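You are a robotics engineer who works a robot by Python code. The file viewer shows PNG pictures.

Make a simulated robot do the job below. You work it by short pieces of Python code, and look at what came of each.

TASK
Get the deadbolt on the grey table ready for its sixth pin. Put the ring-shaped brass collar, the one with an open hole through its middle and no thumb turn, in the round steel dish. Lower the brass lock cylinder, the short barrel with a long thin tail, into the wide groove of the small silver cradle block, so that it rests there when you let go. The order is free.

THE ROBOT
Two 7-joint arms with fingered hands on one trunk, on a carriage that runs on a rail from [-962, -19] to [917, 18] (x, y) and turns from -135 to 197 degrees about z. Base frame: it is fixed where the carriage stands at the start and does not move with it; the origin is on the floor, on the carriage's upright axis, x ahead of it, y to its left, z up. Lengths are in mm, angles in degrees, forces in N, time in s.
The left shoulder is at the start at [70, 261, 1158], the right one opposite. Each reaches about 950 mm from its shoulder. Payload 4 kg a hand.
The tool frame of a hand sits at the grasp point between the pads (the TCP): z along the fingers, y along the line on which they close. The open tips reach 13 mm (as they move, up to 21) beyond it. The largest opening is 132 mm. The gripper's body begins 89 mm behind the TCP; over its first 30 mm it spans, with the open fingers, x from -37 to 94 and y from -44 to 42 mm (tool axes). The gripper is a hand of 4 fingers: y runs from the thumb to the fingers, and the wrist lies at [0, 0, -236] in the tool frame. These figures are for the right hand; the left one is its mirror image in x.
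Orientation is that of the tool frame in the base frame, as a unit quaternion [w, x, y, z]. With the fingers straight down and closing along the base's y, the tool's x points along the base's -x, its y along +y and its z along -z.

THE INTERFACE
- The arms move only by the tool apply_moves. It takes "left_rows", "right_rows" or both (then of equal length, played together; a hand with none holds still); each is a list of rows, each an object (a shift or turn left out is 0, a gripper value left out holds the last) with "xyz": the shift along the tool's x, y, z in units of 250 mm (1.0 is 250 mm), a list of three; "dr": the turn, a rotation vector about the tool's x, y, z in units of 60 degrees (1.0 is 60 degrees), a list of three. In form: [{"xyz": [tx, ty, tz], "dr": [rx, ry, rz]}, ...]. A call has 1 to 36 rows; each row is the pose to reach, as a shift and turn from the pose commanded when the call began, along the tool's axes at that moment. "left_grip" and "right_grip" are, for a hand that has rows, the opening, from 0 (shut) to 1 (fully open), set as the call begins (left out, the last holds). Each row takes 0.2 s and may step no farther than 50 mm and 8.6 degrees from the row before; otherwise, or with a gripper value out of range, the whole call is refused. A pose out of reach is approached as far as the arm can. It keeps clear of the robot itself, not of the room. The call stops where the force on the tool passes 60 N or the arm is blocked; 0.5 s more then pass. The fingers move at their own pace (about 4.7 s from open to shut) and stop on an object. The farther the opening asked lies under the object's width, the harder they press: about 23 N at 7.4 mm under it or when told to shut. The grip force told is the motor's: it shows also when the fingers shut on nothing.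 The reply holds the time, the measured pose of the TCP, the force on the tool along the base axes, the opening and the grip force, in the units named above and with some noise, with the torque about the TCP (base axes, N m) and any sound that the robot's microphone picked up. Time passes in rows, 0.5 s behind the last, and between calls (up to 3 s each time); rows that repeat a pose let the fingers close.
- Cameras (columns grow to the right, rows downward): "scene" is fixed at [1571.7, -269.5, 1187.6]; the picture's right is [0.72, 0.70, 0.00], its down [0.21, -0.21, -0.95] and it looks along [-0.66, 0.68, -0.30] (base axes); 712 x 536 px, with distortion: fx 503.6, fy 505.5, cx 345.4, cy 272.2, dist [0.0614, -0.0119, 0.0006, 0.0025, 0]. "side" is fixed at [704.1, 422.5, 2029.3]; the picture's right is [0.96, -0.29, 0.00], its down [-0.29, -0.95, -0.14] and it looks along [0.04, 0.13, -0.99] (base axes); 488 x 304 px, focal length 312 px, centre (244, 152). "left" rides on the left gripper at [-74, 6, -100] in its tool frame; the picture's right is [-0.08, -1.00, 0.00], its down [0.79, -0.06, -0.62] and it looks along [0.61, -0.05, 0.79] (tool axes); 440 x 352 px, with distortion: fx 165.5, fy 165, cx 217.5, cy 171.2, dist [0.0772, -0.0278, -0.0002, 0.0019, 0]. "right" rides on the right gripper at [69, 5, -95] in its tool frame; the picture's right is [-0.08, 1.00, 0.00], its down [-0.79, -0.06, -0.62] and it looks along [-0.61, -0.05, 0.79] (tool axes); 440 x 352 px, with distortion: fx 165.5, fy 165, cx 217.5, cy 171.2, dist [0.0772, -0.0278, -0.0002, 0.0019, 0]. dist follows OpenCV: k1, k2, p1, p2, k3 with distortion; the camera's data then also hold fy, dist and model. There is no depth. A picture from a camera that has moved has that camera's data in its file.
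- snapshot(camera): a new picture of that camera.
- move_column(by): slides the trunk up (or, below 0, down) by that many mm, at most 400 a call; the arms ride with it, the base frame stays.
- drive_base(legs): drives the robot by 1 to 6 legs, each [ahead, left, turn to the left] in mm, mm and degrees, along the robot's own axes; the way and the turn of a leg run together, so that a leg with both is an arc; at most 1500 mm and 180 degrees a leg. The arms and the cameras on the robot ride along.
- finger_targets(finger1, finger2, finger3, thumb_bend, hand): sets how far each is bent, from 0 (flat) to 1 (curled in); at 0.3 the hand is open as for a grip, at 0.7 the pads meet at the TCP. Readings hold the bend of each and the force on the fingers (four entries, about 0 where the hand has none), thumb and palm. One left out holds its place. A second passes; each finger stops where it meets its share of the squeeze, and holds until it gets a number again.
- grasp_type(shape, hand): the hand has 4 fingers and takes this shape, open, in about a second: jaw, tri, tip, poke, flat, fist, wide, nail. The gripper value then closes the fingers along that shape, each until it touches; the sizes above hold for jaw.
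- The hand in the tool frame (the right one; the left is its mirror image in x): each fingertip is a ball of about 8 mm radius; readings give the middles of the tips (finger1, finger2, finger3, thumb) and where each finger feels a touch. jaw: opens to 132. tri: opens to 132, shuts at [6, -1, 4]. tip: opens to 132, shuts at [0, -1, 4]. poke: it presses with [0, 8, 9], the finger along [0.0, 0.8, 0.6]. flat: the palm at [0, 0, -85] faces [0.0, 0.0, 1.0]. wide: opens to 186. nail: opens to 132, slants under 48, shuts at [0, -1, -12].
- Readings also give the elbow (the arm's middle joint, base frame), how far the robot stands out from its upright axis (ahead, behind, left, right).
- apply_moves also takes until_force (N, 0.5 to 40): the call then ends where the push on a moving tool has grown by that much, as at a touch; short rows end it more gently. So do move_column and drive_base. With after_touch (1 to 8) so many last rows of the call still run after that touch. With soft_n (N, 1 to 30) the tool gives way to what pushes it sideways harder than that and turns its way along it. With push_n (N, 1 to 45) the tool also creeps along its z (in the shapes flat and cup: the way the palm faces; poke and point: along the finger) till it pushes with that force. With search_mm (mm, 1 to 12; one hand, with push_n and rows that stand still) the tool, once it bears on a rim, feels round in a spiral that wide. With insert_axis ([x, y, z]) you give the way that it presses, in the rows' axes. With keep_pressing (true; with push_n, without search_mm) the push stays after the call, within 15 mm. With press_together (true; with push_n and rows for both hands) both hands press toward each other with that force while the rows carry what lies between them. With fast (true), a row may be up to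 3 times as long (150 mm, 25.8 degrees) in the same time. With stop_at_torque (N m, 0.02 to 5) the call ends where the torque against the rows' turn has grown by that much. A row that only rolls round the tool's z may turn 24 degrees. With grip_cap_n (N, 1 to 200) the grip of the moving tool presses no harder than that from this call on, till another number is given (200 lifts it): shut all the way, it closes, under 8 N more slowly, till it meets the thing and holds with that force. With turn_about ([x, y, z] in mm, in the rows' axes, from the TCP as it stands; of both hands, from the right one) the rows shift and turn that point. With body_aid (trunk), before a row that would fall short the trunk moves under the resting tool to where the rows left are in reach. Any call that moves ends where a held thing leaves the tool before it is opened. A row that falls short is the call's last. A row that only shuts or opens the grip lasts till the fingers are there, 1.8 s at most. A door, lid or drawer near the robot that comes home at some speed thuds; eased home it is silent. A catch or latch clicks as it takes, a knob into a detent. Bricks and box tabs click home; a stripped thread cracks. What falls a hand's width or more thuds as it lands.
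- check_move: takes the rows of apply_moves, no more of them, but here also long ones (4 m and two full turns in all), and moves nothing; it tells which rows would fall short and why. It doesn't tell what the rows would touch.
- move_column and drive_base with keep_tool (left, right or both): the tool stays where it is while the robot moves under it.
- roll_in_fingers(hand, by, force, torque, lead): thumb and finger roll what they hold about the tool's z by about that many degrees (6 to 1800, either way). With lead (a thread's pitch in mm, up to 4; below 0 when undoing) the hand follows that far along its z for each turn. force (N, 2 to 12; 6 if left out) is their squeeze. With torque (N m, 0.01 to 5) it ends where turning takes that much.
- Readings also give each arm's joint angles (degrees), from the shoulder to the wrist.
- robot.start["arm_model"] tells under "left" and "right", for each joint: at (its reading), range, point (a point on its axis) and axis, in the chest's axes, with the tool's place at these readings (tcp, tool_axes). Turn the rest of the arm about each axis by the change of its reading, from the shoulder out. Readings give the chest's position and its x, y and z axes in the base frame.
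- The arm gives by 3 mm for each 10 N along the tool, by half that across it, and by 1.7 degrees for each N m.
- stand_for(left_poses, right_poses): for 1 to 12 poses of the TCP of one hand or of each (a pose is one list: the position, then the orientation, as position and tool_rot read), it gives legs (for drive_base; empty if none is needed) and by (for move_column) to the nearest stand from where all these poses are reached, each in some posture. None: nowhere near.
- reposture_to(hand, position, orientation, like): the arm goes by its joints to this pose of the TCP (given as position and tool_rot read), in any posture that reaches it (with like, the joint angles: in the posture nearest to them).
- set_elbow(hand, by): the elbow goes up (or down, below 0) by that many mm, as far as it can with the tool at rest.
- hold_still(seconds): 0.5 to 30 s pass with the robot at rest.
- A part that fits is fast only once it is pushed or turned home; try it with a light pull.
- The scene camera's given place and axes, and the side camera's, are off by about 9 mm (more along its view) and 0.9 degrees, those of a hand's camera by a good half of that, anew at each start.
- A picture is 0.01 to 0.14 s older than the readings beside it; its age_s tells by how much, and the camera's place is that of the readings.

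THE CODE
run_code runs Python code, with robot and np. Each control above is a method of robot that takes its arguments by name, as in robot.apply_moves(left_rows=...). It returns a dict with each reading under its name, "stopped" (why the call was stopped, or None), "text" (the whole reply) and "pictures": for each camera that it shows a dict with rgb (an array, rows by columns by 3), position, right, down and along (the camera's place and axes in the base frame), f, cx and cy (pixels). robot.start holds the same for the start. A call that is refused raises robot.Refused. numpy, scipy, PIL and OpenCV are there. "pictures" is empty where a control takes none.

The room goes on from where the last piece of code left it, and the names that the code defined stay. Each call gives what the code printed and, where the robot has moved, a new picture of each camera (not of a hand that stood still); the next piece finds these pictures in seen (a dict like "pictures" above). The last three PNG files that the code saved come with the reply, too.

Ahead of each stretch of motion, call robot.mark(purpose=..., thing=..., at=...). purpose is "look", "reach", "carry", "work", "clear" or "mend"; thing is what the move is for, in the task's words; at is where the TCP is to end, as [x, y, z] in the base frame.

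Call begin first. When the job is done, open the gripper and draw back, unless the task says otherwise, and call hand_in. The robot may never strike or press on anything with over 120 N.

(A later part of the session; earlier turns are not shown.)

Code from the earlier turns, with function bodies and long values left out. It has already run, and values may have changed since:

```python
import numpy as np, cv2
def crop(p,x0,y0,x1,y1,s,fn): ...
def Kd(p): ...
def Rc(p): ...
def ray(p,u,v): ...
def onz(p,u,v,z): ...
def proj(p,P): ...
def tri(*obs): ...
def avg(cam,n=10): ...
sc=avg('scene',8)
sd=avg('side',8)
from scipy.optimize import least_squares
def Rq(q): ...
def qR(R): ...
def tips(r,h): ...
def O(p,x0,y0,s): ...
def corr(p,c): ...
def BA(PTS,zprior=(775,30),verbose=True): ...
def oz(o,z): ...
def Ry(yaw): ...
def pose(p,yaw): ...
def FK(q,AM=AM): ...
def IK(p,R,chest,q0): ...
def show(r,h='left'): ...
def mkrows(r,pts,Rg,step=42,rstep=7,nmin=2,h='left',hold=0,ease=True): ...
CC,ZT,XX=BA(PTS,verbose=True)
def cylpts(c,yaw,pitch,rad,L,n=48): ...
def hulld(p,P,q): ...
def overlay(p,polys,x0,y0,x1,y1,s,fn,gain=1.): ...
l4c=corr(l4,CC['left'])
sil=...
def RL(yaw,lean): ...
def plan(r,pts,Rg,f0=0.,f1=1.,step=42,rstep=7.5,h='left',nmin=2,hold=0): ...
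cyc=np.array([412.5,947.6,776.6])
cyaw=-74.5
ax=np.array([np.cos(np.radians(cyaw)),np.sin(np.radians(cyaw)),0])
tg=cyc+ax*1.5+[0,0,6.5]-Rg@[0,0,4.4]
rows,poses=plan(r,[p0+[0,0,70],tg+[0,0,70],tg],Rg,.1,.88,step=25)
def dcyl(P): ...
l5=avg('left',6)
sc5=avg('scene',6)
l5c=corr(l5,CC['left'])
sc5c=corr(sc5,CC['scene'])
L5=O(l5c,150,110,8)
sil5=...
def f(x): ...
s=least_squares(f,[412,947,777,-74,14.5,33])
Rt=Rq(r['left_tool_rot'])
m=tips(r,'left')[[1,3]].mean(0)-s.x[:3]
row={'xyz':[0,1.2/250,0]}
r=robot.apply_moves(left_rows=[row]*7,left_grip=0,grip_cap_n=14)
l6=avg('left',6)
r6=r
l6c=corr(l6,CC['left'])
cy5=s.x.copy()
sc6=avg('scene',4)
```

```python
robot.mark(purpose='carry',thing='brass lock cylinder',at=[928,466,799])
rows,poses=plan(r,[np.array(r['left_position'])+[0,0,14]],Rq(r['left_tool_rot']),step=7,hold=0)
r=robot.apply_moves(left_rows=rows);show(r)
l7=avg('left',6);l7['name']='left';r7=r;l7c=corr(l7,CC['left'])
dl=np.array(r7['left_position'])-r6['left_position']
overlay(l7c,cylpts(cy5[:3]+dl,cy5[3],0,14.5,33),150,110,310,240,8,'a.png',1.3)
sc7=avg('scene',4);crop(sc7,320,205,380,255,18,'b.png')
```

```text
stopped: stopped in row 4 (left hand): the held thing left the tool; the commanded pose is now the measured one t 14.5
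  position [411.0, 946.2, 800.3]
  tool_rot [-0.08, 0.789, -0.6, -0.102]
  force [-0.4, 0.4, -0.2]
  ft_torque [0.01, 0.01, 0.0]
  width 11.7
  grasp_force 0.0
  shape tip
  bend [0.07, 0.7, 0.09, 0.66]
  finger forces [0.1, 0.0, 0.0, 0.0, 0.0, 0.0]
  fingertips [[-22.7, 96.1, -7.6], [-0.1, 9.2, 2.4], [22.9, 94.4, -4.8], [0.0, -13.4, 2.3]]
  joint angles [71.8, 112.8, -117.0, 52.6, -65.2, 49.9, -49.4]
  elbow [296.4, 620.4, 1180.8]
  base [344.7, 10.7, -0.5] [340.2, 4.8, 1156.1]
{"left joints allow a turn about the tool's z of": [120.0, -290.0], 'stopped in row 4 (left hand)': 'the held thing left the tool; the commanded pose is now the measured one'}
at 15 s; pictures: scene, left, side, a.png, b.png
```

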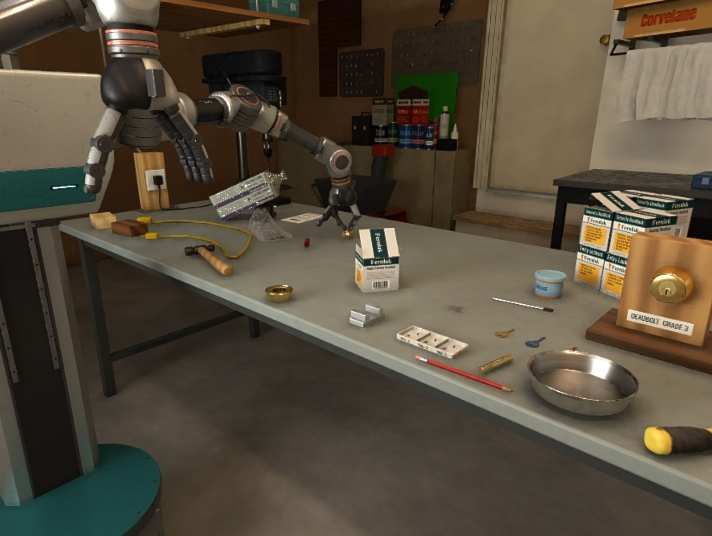

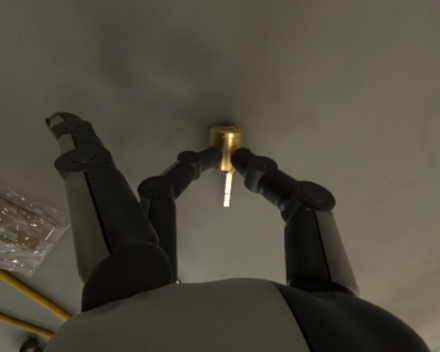

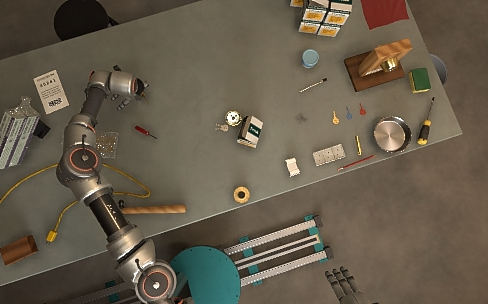

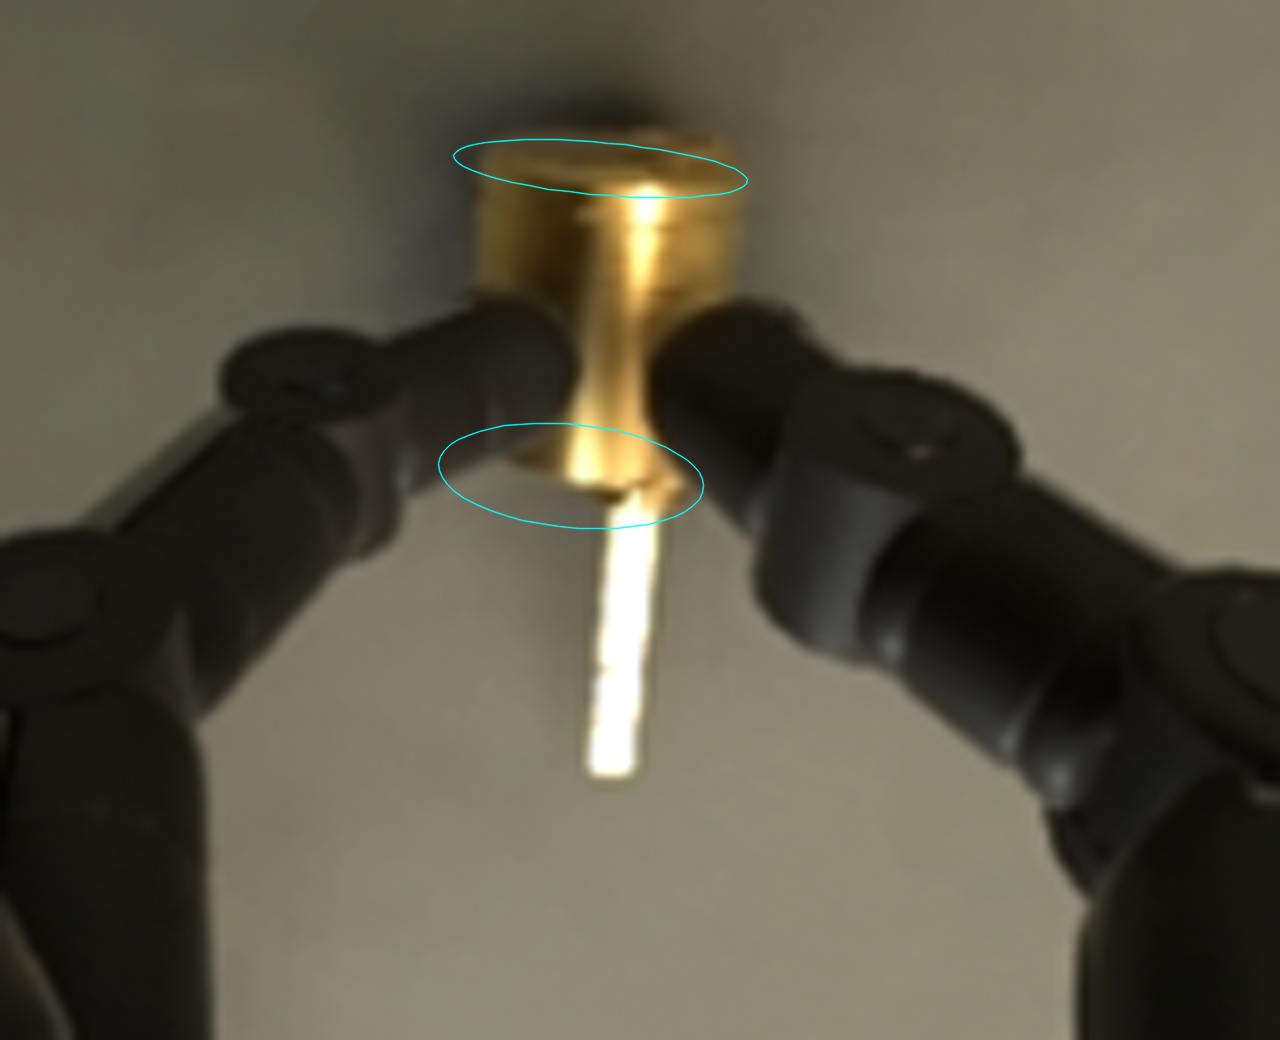

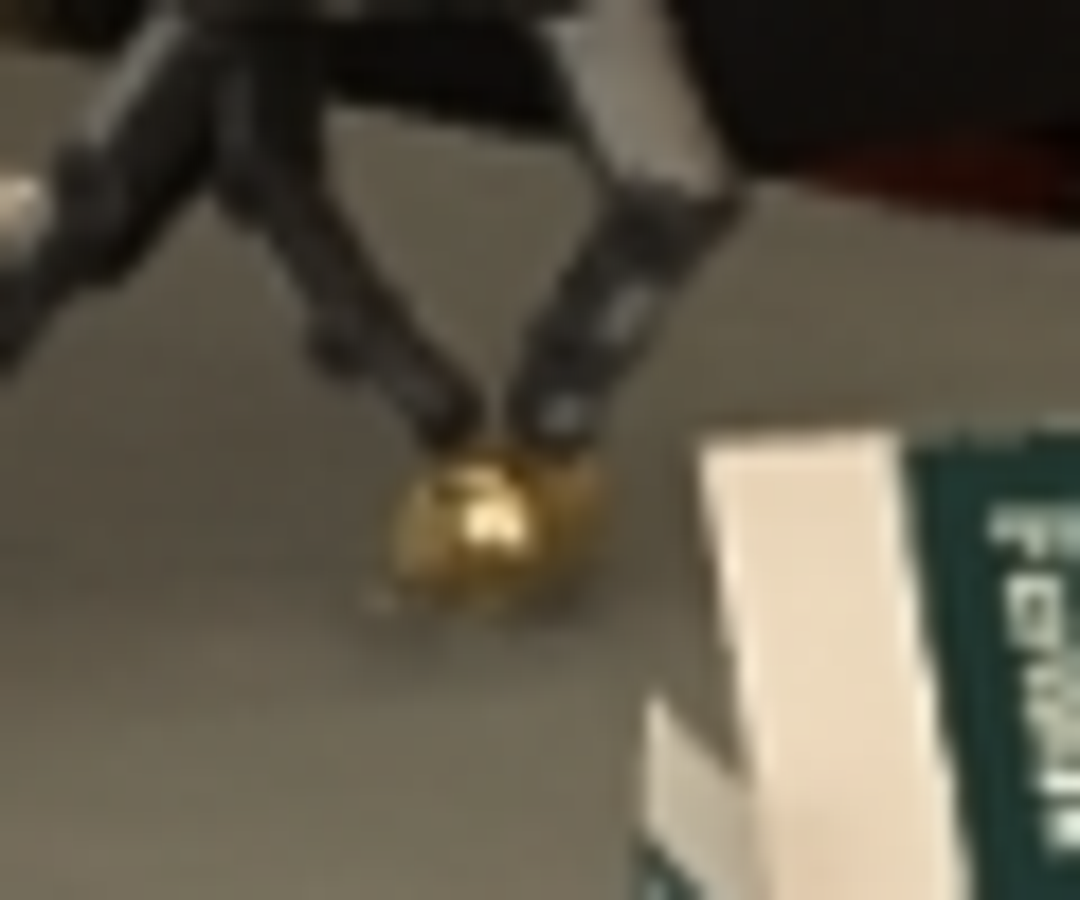

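```python
L7=O(l7c,150,110,8)
sil7=[L7(*q)[1:3] for q in((479,200),(476,280),(745,210),(737,285),(600,129),(520,132),(700,138),(580,487),(520,472))]
s=least_squares(lambda x:hulld(l7c,np.vstack(cylpts(np.r_[x,774.2],-74.5,0,14.5,33)),sil7),[412,948]);print(s.x,s.fun.round(1))
cyc=np.r_[s.x,774.2]
Rg=Rq(r['left_tool_rot'])
tg=cyc+ax*1.5+[0,0,2.0]-Rg@[0,-1,3.2];print(tg)
robot.mark(purpose='mend',thing='brass lock cylinder',at=tg.round(1).tolist())
d=Rg.T@(tg-r['left_position'])/250
rows=[{'xyz':(d*f).tolist()} for f in(0,0,0,.1,.3,.55,.8,1)]
r=robot.apply_moves(left_rows=rows,left_grip=44/132);show(r)
l8=avg('left',6);l8['name']='left';r8=r;l8c=corr(l8,CC['left'])
overlay(l8c,cylpts(cyc,-74.5,0,14.5,33),150,110,310,240,8,'a.png',1.3)
m=tips(r,'left')[[1,3]].mean(0)-cyc;print('pinch from centre: along tail',m@ax,'lateral',m@np.cross([0,0,1],ax),'up',m[2])
```

```text
[412.30252306 949.86048123] [ 0.2  0.  -0.   0.3  0.3 -0.1  0.7  0.6  0.3]
[411.94760968 947.3521451  779.28853916]
stopped: None t 17.3
  position [413.3, 948.6, 779.6]
  tool_rot [-0.079, 0.789, -0.601, -0.102]
  force [-0.4, 0.2, 0.5]
  ft_torque [0.01, 0.03, -0.05]
  width 44.2
  grasp_force 0.0
  shape tip
  bend [0.01, 0.57, 0.03, 0.57]
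  finger forces [0.0, 0.0, 0.0, 0.0, 0.0, 0.1]
  fingertips [[-23.2, 101.1, -10.7], [0.3, 29.9, 5.5], [23.1, 99.8, -10.3], [-0.1, -30.8, 4.3]]
  joint angles [75.2, 110.9, -123.0, 50.5, -62.6, 47.7, -50.6]
  elbow [302.8, 622.7, 1167.5]
  base [344.7, 10.7, -0.5] [340.4, 5.0, 1156.2]
{"left joints allow a turn about the tool's z of": [120.0, -290.0]}
pinch from centre: along tail 0.3252391169820733 lateral 1.0863690995131785 up 0.6384049053997387
at 17 s; pictures: scene, left, side, a.png
```

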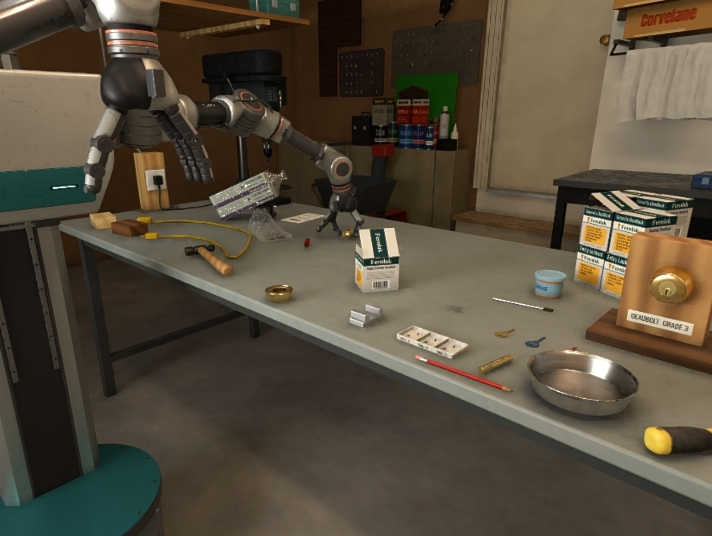

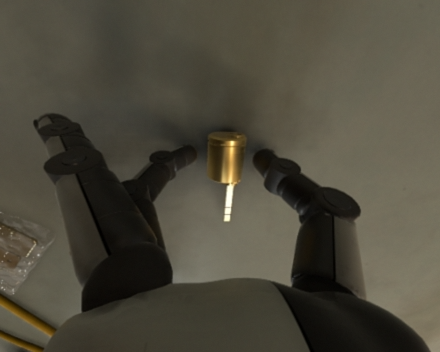

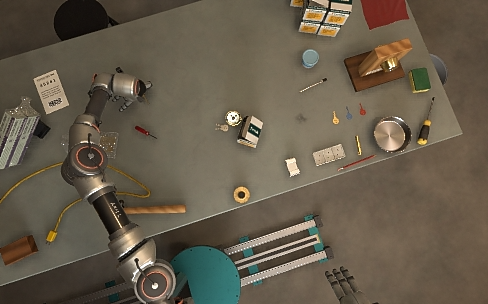

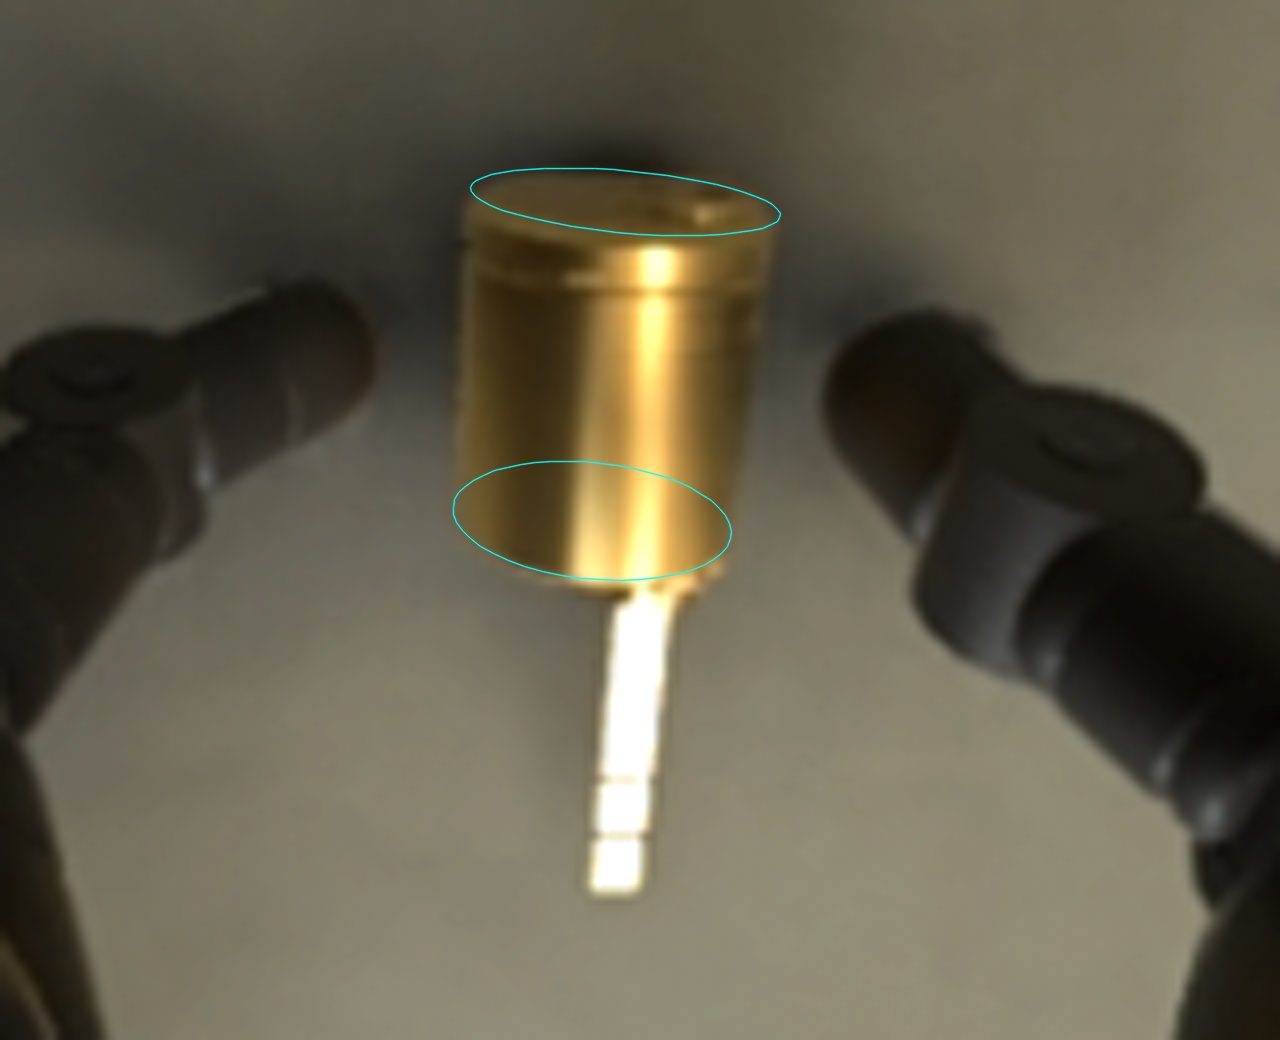

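```python
Rg=Rq(r['left_tool_rot'])
d=Rg.T@(ax*1.8+[0,0,-.5])/250
r=robot.apply_moves(left_rows=[{'xyz':d.tolist()}]*6,left_grip=0,grip_cap_n=18);show(r)
l9=avg('left',6);l9['name']='left';r9=r;l9c=corr(l9,CC['left'])
overlay(l9c,cylpts(cyc,-74.5,0,14.5,33),150,110,310,240,8,'a.png',1.3)
# box extent, for the carry path
scc=corr(sc,CC['scene']);sdc=corr(sd,CC['side']);Ac=O(scc,240,190,5);Bc=O(sdc,120,70,6)
print('box base',[oz(Ac(*q),760.5) for q in((577,462),(615,513),(793,498))])
print('box flap top',tri(Ac(595,198)[:3],Bc(750,408)[:3]),tri(Ac(773,190)[:3],Bc(793,276)[:3]))
```

```text
stopped: None t 19.0
  position [414.3, 946.0, 777.7]
  tool_rot [-0.079, 0.789, -0.6, -0.102]
  force [1.2, -0.5, 0.6]
  ft_torque [0.03, -0.01, 0.01]
  width 25.3
  grasp_force 17.6
  shape tip
  bend [0.15, 0.63, 0.11, 0.62]
  finger forces [0.0, 16.2, 0.0, 0.0, 16.2, 0.0]
  fingertips [[-23.3, 88.2, -1.3], [0.1, 19.3, 4.4], [22.8, 92.8, -4.4], [0.4, -20.9, 2.6]]
  joint angles [74.7, 111.1, -122.6, 51.3, -63.0, 47.5, -50.0]
  elbow [302.5, 624.7, 1166.6]
  base [344.7, 10.7, -0.5] [340.3, 5.0, 1156.1]
{'left_mean force': [0.04, -0.05, 0.19], 'left_touch': [None, [0.3, 15.9, 5.6], None, [-0.4, -14.4, 3.6]], 'right_mean force': [0.06, 0.34, -0.05], "left joints allow a turn about the tool's z of": [120.0, -290.0]}
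box base [array([743.6, 631.3, 760.5]), array([808.1, 588.9, 760.5]), array([857.5, 665. , 760.5])]
box flap top (array([770.6, 614.5, 906.1]), [0.1, 0.1]) (array([821.1, 687.1, 905.5]), [0.9, 0.9])
at 19 s; pictures: scene, left, side, a.png
```

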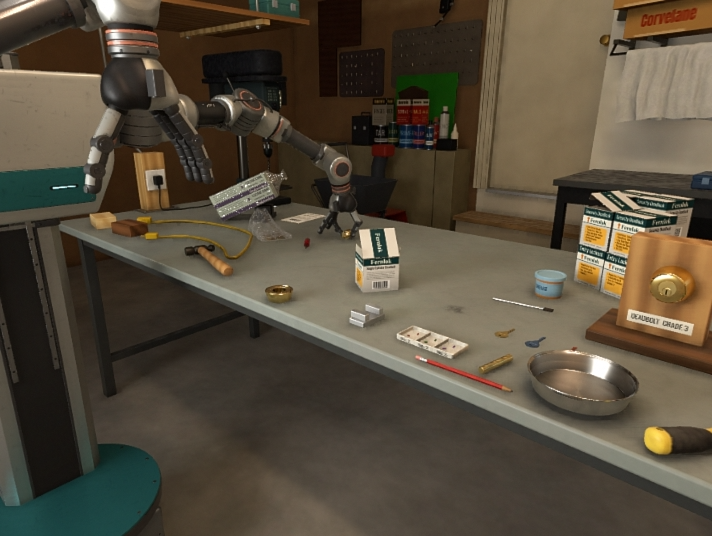

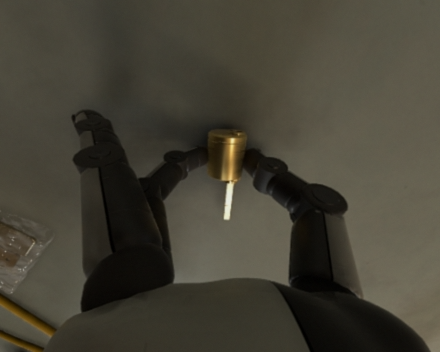

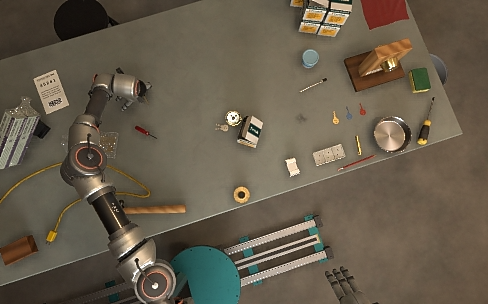

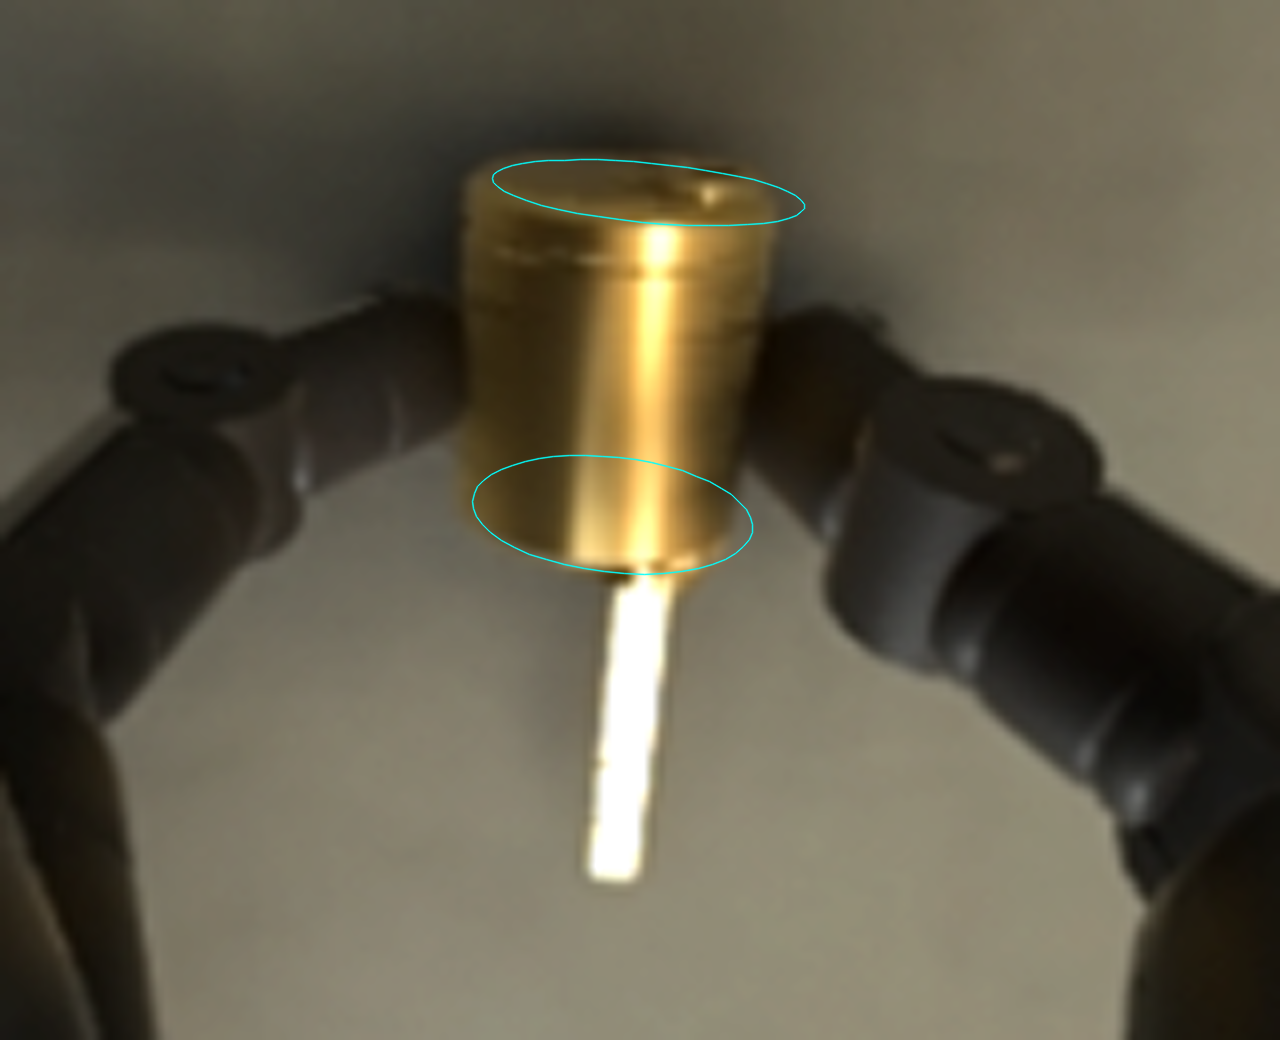

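```python
robot.mark(purpose='carry',thing='brass lock cylinder',at=[928,466,799])
rows,poses=plan(r,[np.array(r['left_position'])+[0,-3,18]],Rq(r['left_tool_rot']),step=9.5)
r=robot.apply_moves(left_rows=rows);show(r)
l10=avg('left',6);l10['name']='left';r10=r;l10c=corr(l10,CC['left'])
def intool(r,P): return (np.array(P)-r['left_position'])@Rq(r['left_tool_rot'])
def inbase(r,P): return np.array(P)@Rq(r['left_tool_rot']).T+r['left_position']
CT=[intool(r9,P)+[0,2,0] for P in cylpts(cyc,-74.5,0,14.5,33)]
overlay(l10c,[inbase(r,P) for P in CT],150,110,310,240,8,'a.png',1.3)
sc7=avg('scene',4);crop(sc7,320,205,380,255,18,'b.png')
```

```text
stopped: None t 19.9
  position [413.4, 944.6, 797.2]
  tool_rot [-0.08, 0.789, -0.601, -0.102]
  force [0.1, -0.3, -1.5]
  ft_torque [-0.01, -0.04, -0.02]
  width 25.6
  grasp_force 17.8
  shape tip
  bend [0.17, 0.63, 0.26, 0.62]
  finger forces [0.0, 16.2, 0.0, 0.0, 16.3, 0.0]
  fingertips [[-23.5, 85.1, 0.9], [0.1, 19.3, 4.4], [23.0, 80.0, 3.3], [0.4, -20.9, 2.6]]
  joint angles [71.2, 112.8, -117.3, 53.6, -64.9, 49.0, -48.8]
  elbow [297.1, 622.0, 1181.5]
  base [344.7, 10.7, -0.5] [340.3, 5.1, 1156.1]
{'left_touch': [None, [-0.4, 15.2, 5.1], None, [0.0, -14.6, 2.9]], "left joints allow a turn about the tool's z of": [120.0, -290.0]}
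at 20 s; pictures: scene, left, side, a.png, b.png
```

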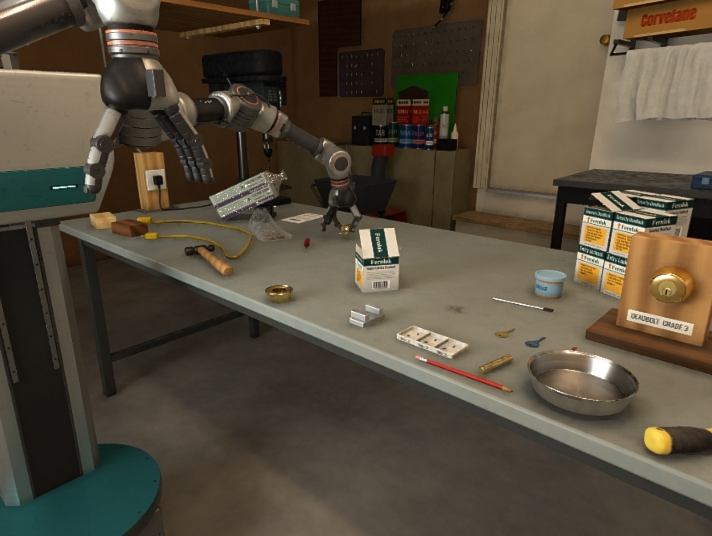

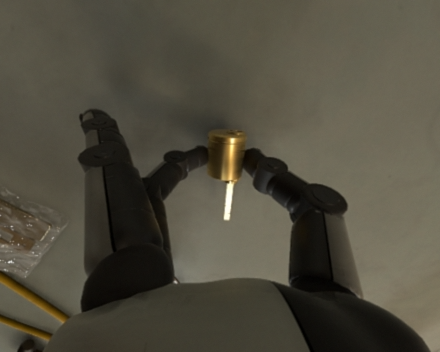

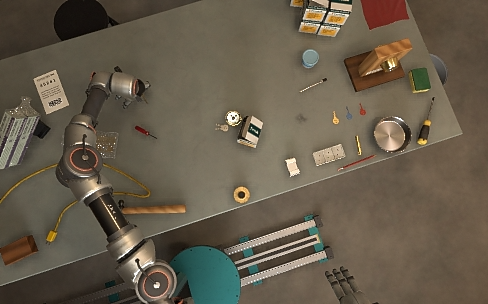

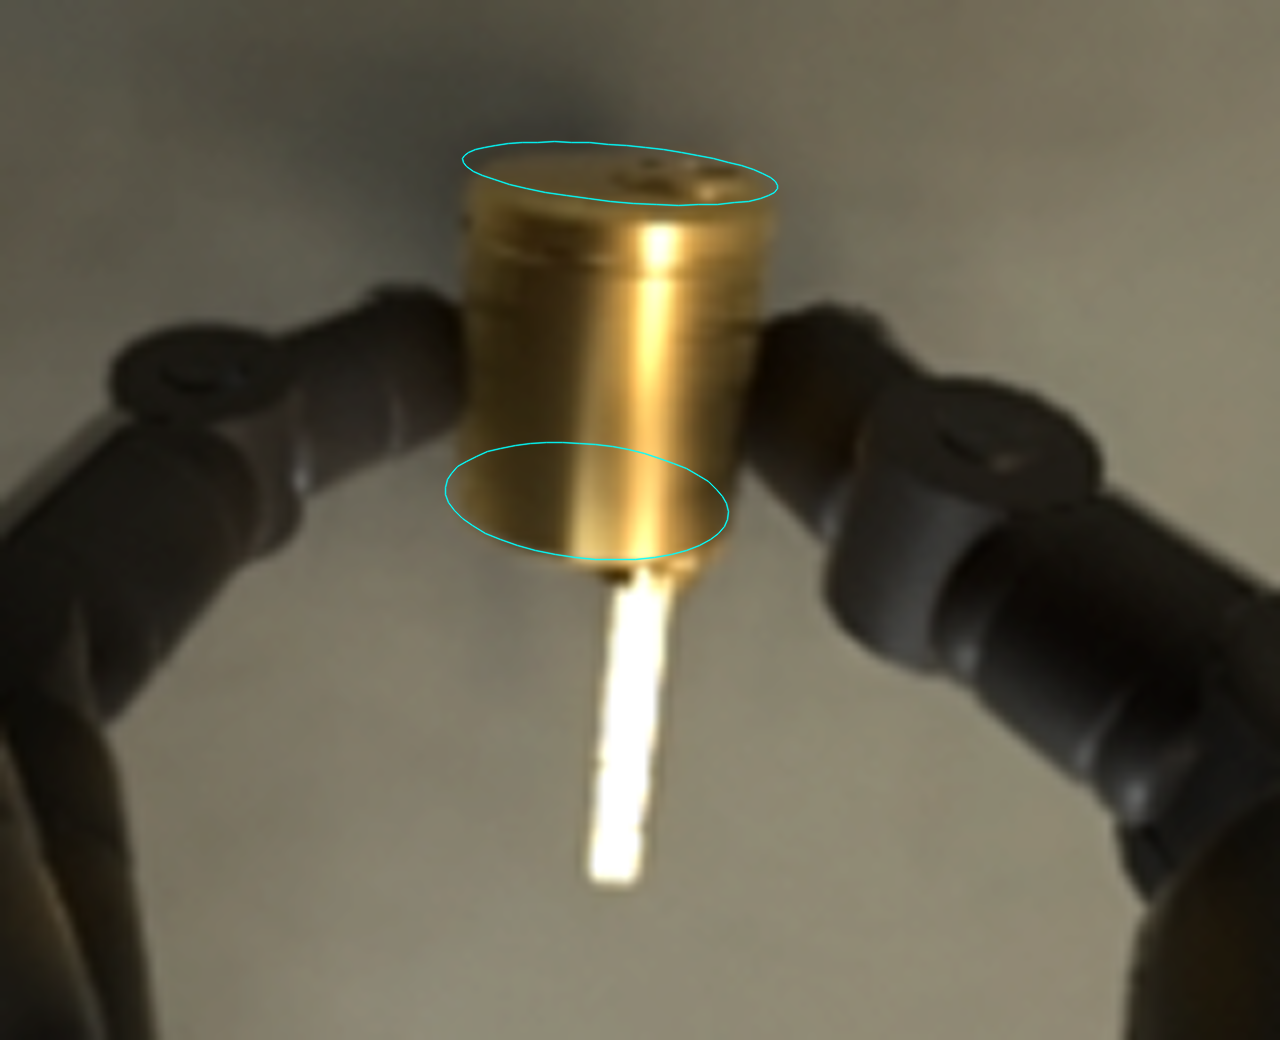

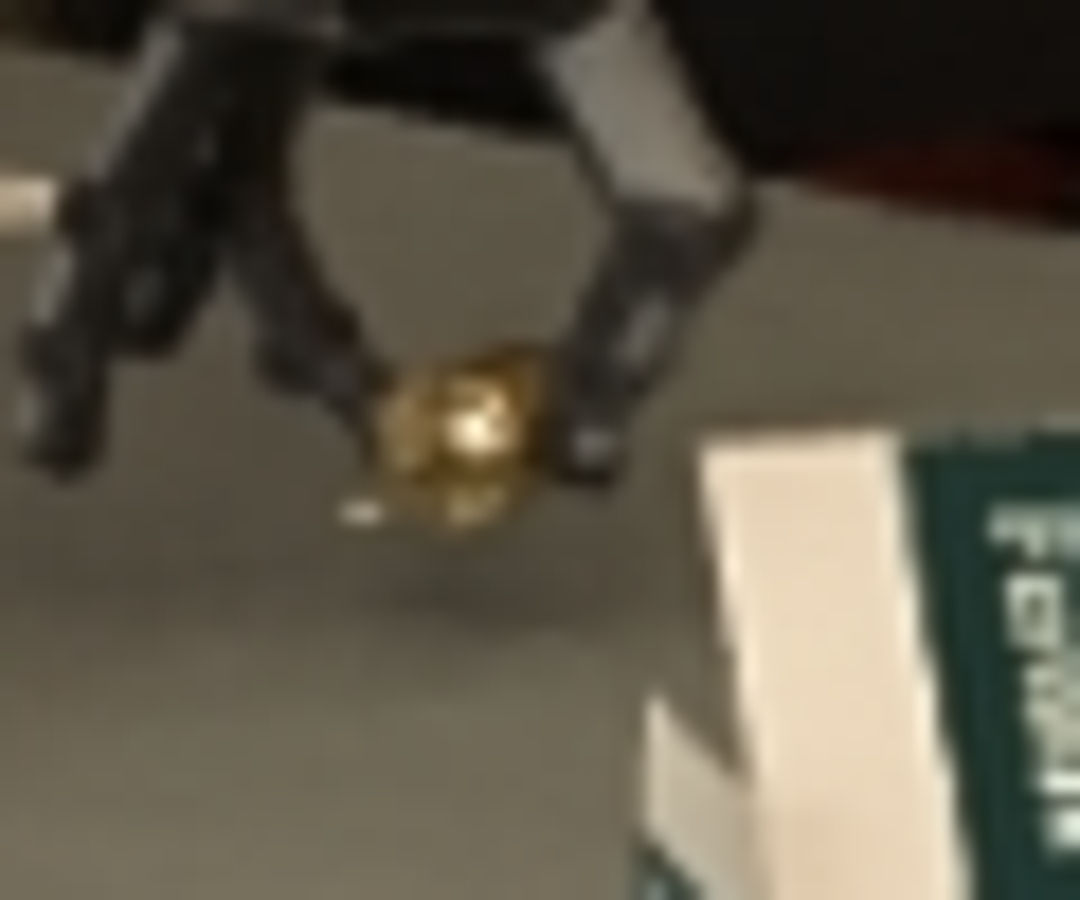

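```python
b0=np.array([808.1,588.9]);bu=np.array([743.6,631.3])-b0;bv=np.array([857.5,665.])-b0
def dbox(P):
    P=np.atleast_2d(P);d=P[:,:2]-b0;lu=np.linalg.norm(bu);lv=np.linalg.norm(bv)
    a=d@bu/lu;b=d@bv/lv
    return np.sqrt(np.maximum(np.maximum(-a,a-lu),0)**2+np.maximum(np.maximum(-b,b-lv),0)**2+np.maximum(P[:,2]-908,0)**2)
HP=np.array([[x,y,z] for x in(-35,35) for y in(-45,0,60,111) for z in(15,-40)]+[[x,y,-89] for x in(-100,45) for y in(-50,50)]+[[65,0,-5],[0,0,22]]+[[x,y,-170] for x in(-70,70) for y in(-70,130)],float)
kc=np.array([930.3,466.2]);kyaw=2.
Rg=RL(kyaw,15)
tg=np.r_[kc,828]-Rg@[-1,0,4.5]
rows,poses=plan(r,[[430,900,900],[640,500,950],[880,455,920],tg],Rg,.05,.9,step=42,rstep=8)
for p,R in poses: print(p.round(0),dbox(p+HP@R.T).min().round(0))
print(len(rows),robot.check_move(left_rows=rows)['text'])
```

```text
[416. 939. 808.] 316.0
[425. 919. 827.] 302.0
[442. 888. 847.] 277.0
[460. 857. 861.] 254.0
[478. 829. 872.] 234.0
[495. 802. 880.] 220.0
[512. 778. 887.] 208.0
[529. 755. 893.] 192.0
[546. 733. 897.] 172.0
[563. 712. 901.] 153.0
[580. 691. 905.] 129.0
[597. 671. 908.] 100.0
[614. 652. 910.] 73.0
[633. 633. 912.] 52.0
[651. 614. 913.] 44.0
[671. 596. 914.] 43.0
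[692. 577. 914.] 40.0
[715. 559. 913.] 15.0
[739. 540. 911.] 10.0
[766. 522. 908.] 0.0
[795. 504. 903.] 0.0
[829. 488. 895.] 2.0
[865. 474. 882.] 11.0
[900. 466. 862.] 44.0
[921. 465. 842.] 62.0
[928. 466. 832.] 68.0
26 every row is in reach
left fingertips at the last pose, as now bent (base frame): [[948.0, 550.0, 837.0], [929.0, 483.0, 828.0], [904.0, 542.0, 824.0], [930.0, 443.0, 830.0]]
at 20 s; pictures: scene, side
```

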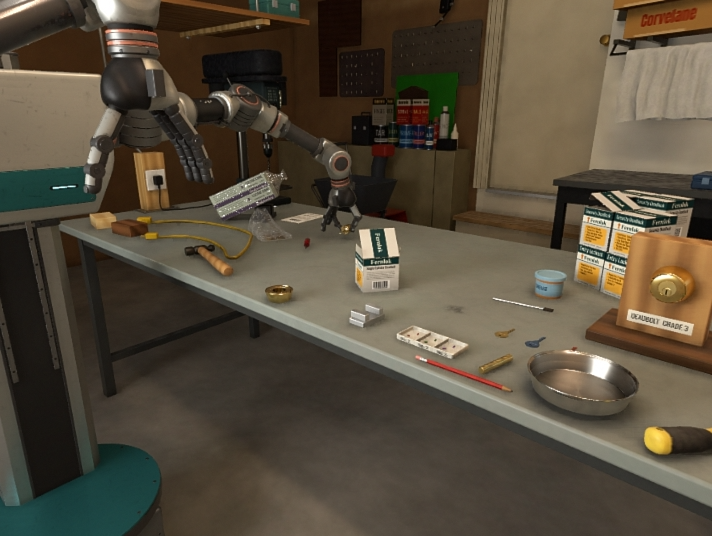

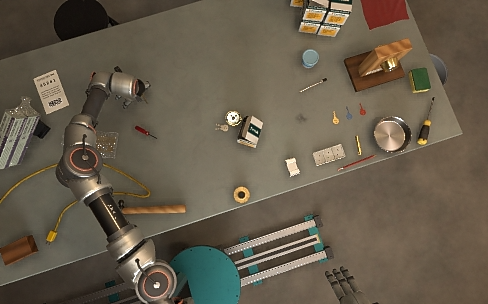

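```python
rows,poses=plan(r,[[430,900,910],[640,480,1010],[925,440,995],tg],Rg,.05,.9,step=42,rstep=8)
cl_=[float(dbox(p+HP@R.T).min().round(0)) for p,R in poses];print(cl_)
ck=robot.check_move(left_rows=rows)['text'];print(len(rows),ck)
if min(cl_)>=45 and ck.startswith('every row'):
    robot.mark(purpose='carry',thing='brass lock cylinder',at=[928,466,799])
    r=robot.apply_moves(left_rows=rows);show(r)
    l11=avg('left',8);l11['name']='left';r11=r;l11c=corr(l11,CC['left'])
    sc11=avg('scene',6);sc11['name']='scene';sc11c=corr(sc11,CC['scene'])
    cr11=avg('right',6);cr11['name']='right'
    crop(l11,160,90,300,230,9,'a.png')
    crop(sc11,325,265,405,335,14,'b.png')
    crop(cr11,360,30,440,110,12,'c.png')
```

```text
[317.0, 304.0, 282.0, 262.0, 244.0, 232.0, 216.0, 197.0, 174.0, 153.0, 134.0, 106.0, 81.0, 64.0, 60.0, 61.0, 62.0, 50.0, 49.0, 41.0, 28.0, 16.0, 22.0, 52.0, 63.0, 68.0, 68.0]
27 every row is in reach
left fingertips at the last pose, as now bent (base frame): [[948.0, 550.0, 837.0], [929.0, 483.0, 828.0], [904.0, 542.0, 824.0], [930.0, 443.0, 830.0]]
at 20 s; pictures: scene, side
```

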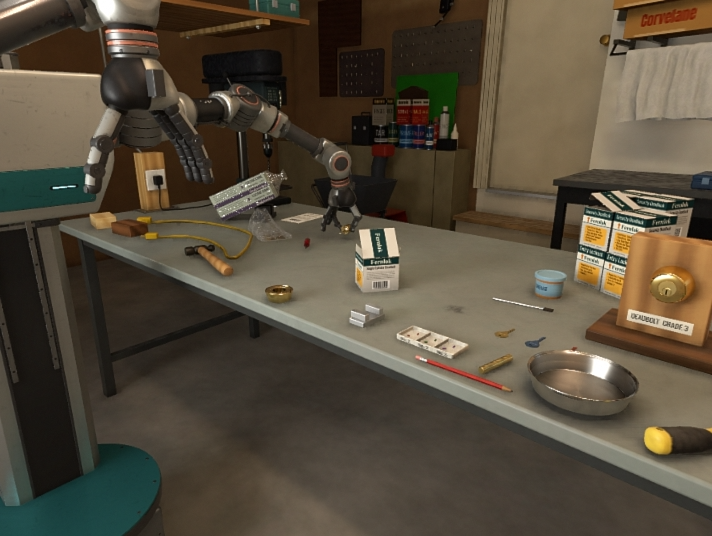

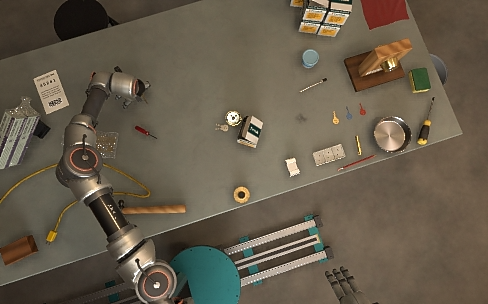

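```python
rows,poses=plan(r,[[430,900,910],[640,480,1010],[955,425,1045],tg],Rg,.05,.9,step=42,rstep=8)
cl_=[float(dbox(p+HP@R.T).min().round(0)) for p,R in poses];print(cl_)
ck=robot.check_move(left_rows=rows)['text'];print(len(rows),ck)
if min(cl_)>=38 and ck.startswith('every row'):
    robot.mark(purpose='carry',thing='brass lock cylinder',at=[928,466,799])
    r=robot.apply_moves(left_rows=rows);show(r)
    l11=avg('left',8);l11['name']='left';r11=r;l11c=corr(l11,CC['left'])
    sc11=avg('scene',6);sc11['name']='scene';sc11c=corr(sc11,CC['scene'])
    cr11=avg('right',6);cr11['name']='right'
    crop(l11,160,90,300,230,9,'a.png')
    crop(sc11,325,265,405,335,14,'b.png')
    crop(cr11,360,30,440,110,12,'c.png')
```

```text
[317.0, 305.0, 283.0, 262.0, 245.0, 232.0, 216.0, 197.0, 173.0, 152.0, 134.0, 109.0, 85.0, 69.0, 65.0, 70.0, 71.0, 66.0, 66.0, 61.0, 50.0, 42.0, 33.0, 51.0, 71.0, 72.0, 70.0, 68.0]
28 every row is in reach
left fingertips at the last pose, as now bent (base frame): [[948.0, 550.0, 837.0], [929.0, 483.0, 828.0], [904.0, 542.0, 824.0], [930.0, 443.0, 830.0]]
at 20 s; pictures: scene, side
```

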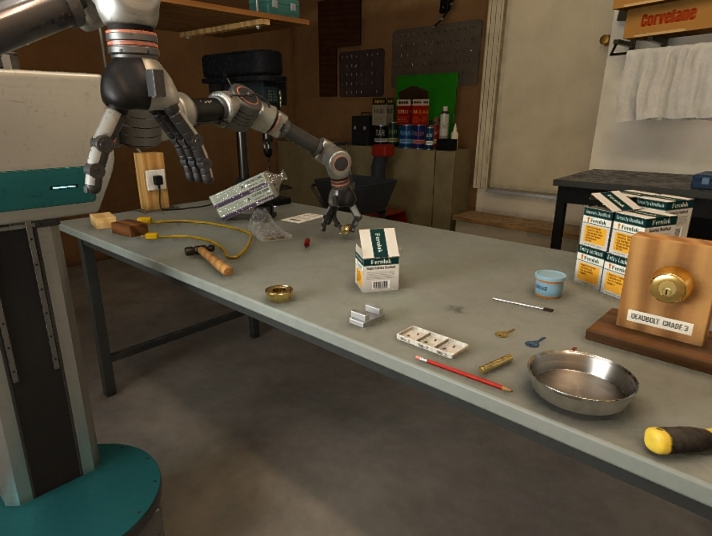

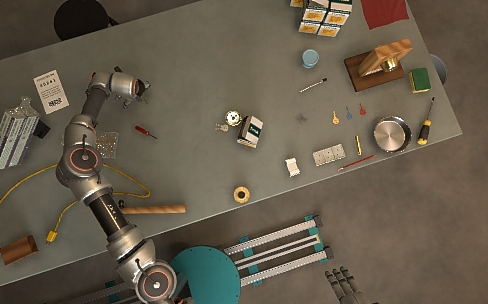

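```python
robot.mark(purpose='carry',thing='brass lock cylinder',at=[928,466,799])
r=robot.apply_moves(left_rows=rows);show(r)
l11=avg('left',8);l11['name']='left';r11=r;l11c=corr(l11,CC['left'])
sc11=avg('scene',6);sc11['name']='scene';sc11c=corr(sc11,CC['scene'])
cr11=avg('right',6);cr11['name']='right'
crop(l11,160,90,300,230,9,'a.png')
crop(sc11,325,265,405,335,14,'b.png')
crop(cr11,360,30,440,110,12,'c.png')
```

```text
stopped: None t 25.9
  position [928.0, 464.8, 832.5]
  tool_rot [0.128, -0.017, 0.992, 0.002]
  force [-0.4, -0.1, -1.7]
  ft_torque [-0.01, -0.01, 0.0]
  width 25.5
  grasp_force 18.0
  shape tip
  bend [0.16, 0.63, 0.26, 0.62]
  finger forces [0.0, 16.2, 0.0, 0.0, 16.2, 0.0]
  fingertips [[-22.7, 86.1, 0.0], [0.1, 19.3, 4.4], [22.1, 79.1, 4.2], [0.4, -20.9, 2.6]]
  joint angles [45.0, 63.2, -41.3, 89.1, -113.6, 82.3, -71.0]
  elbow [560.0, 590.5, 1040.2]
  base [344.7, 10.6, -0.5] [340.4, 6.4, 1156.2]
{'left_touch': [None, [0.3, 16.1, 4.6], None, [0.5, -14.0, 3.1]], "left joints allow a turn about the tool's z of": [100.0, -270.0]}
at 26 s; pictures: scene, left, side, a.png, b.png, c.png
```

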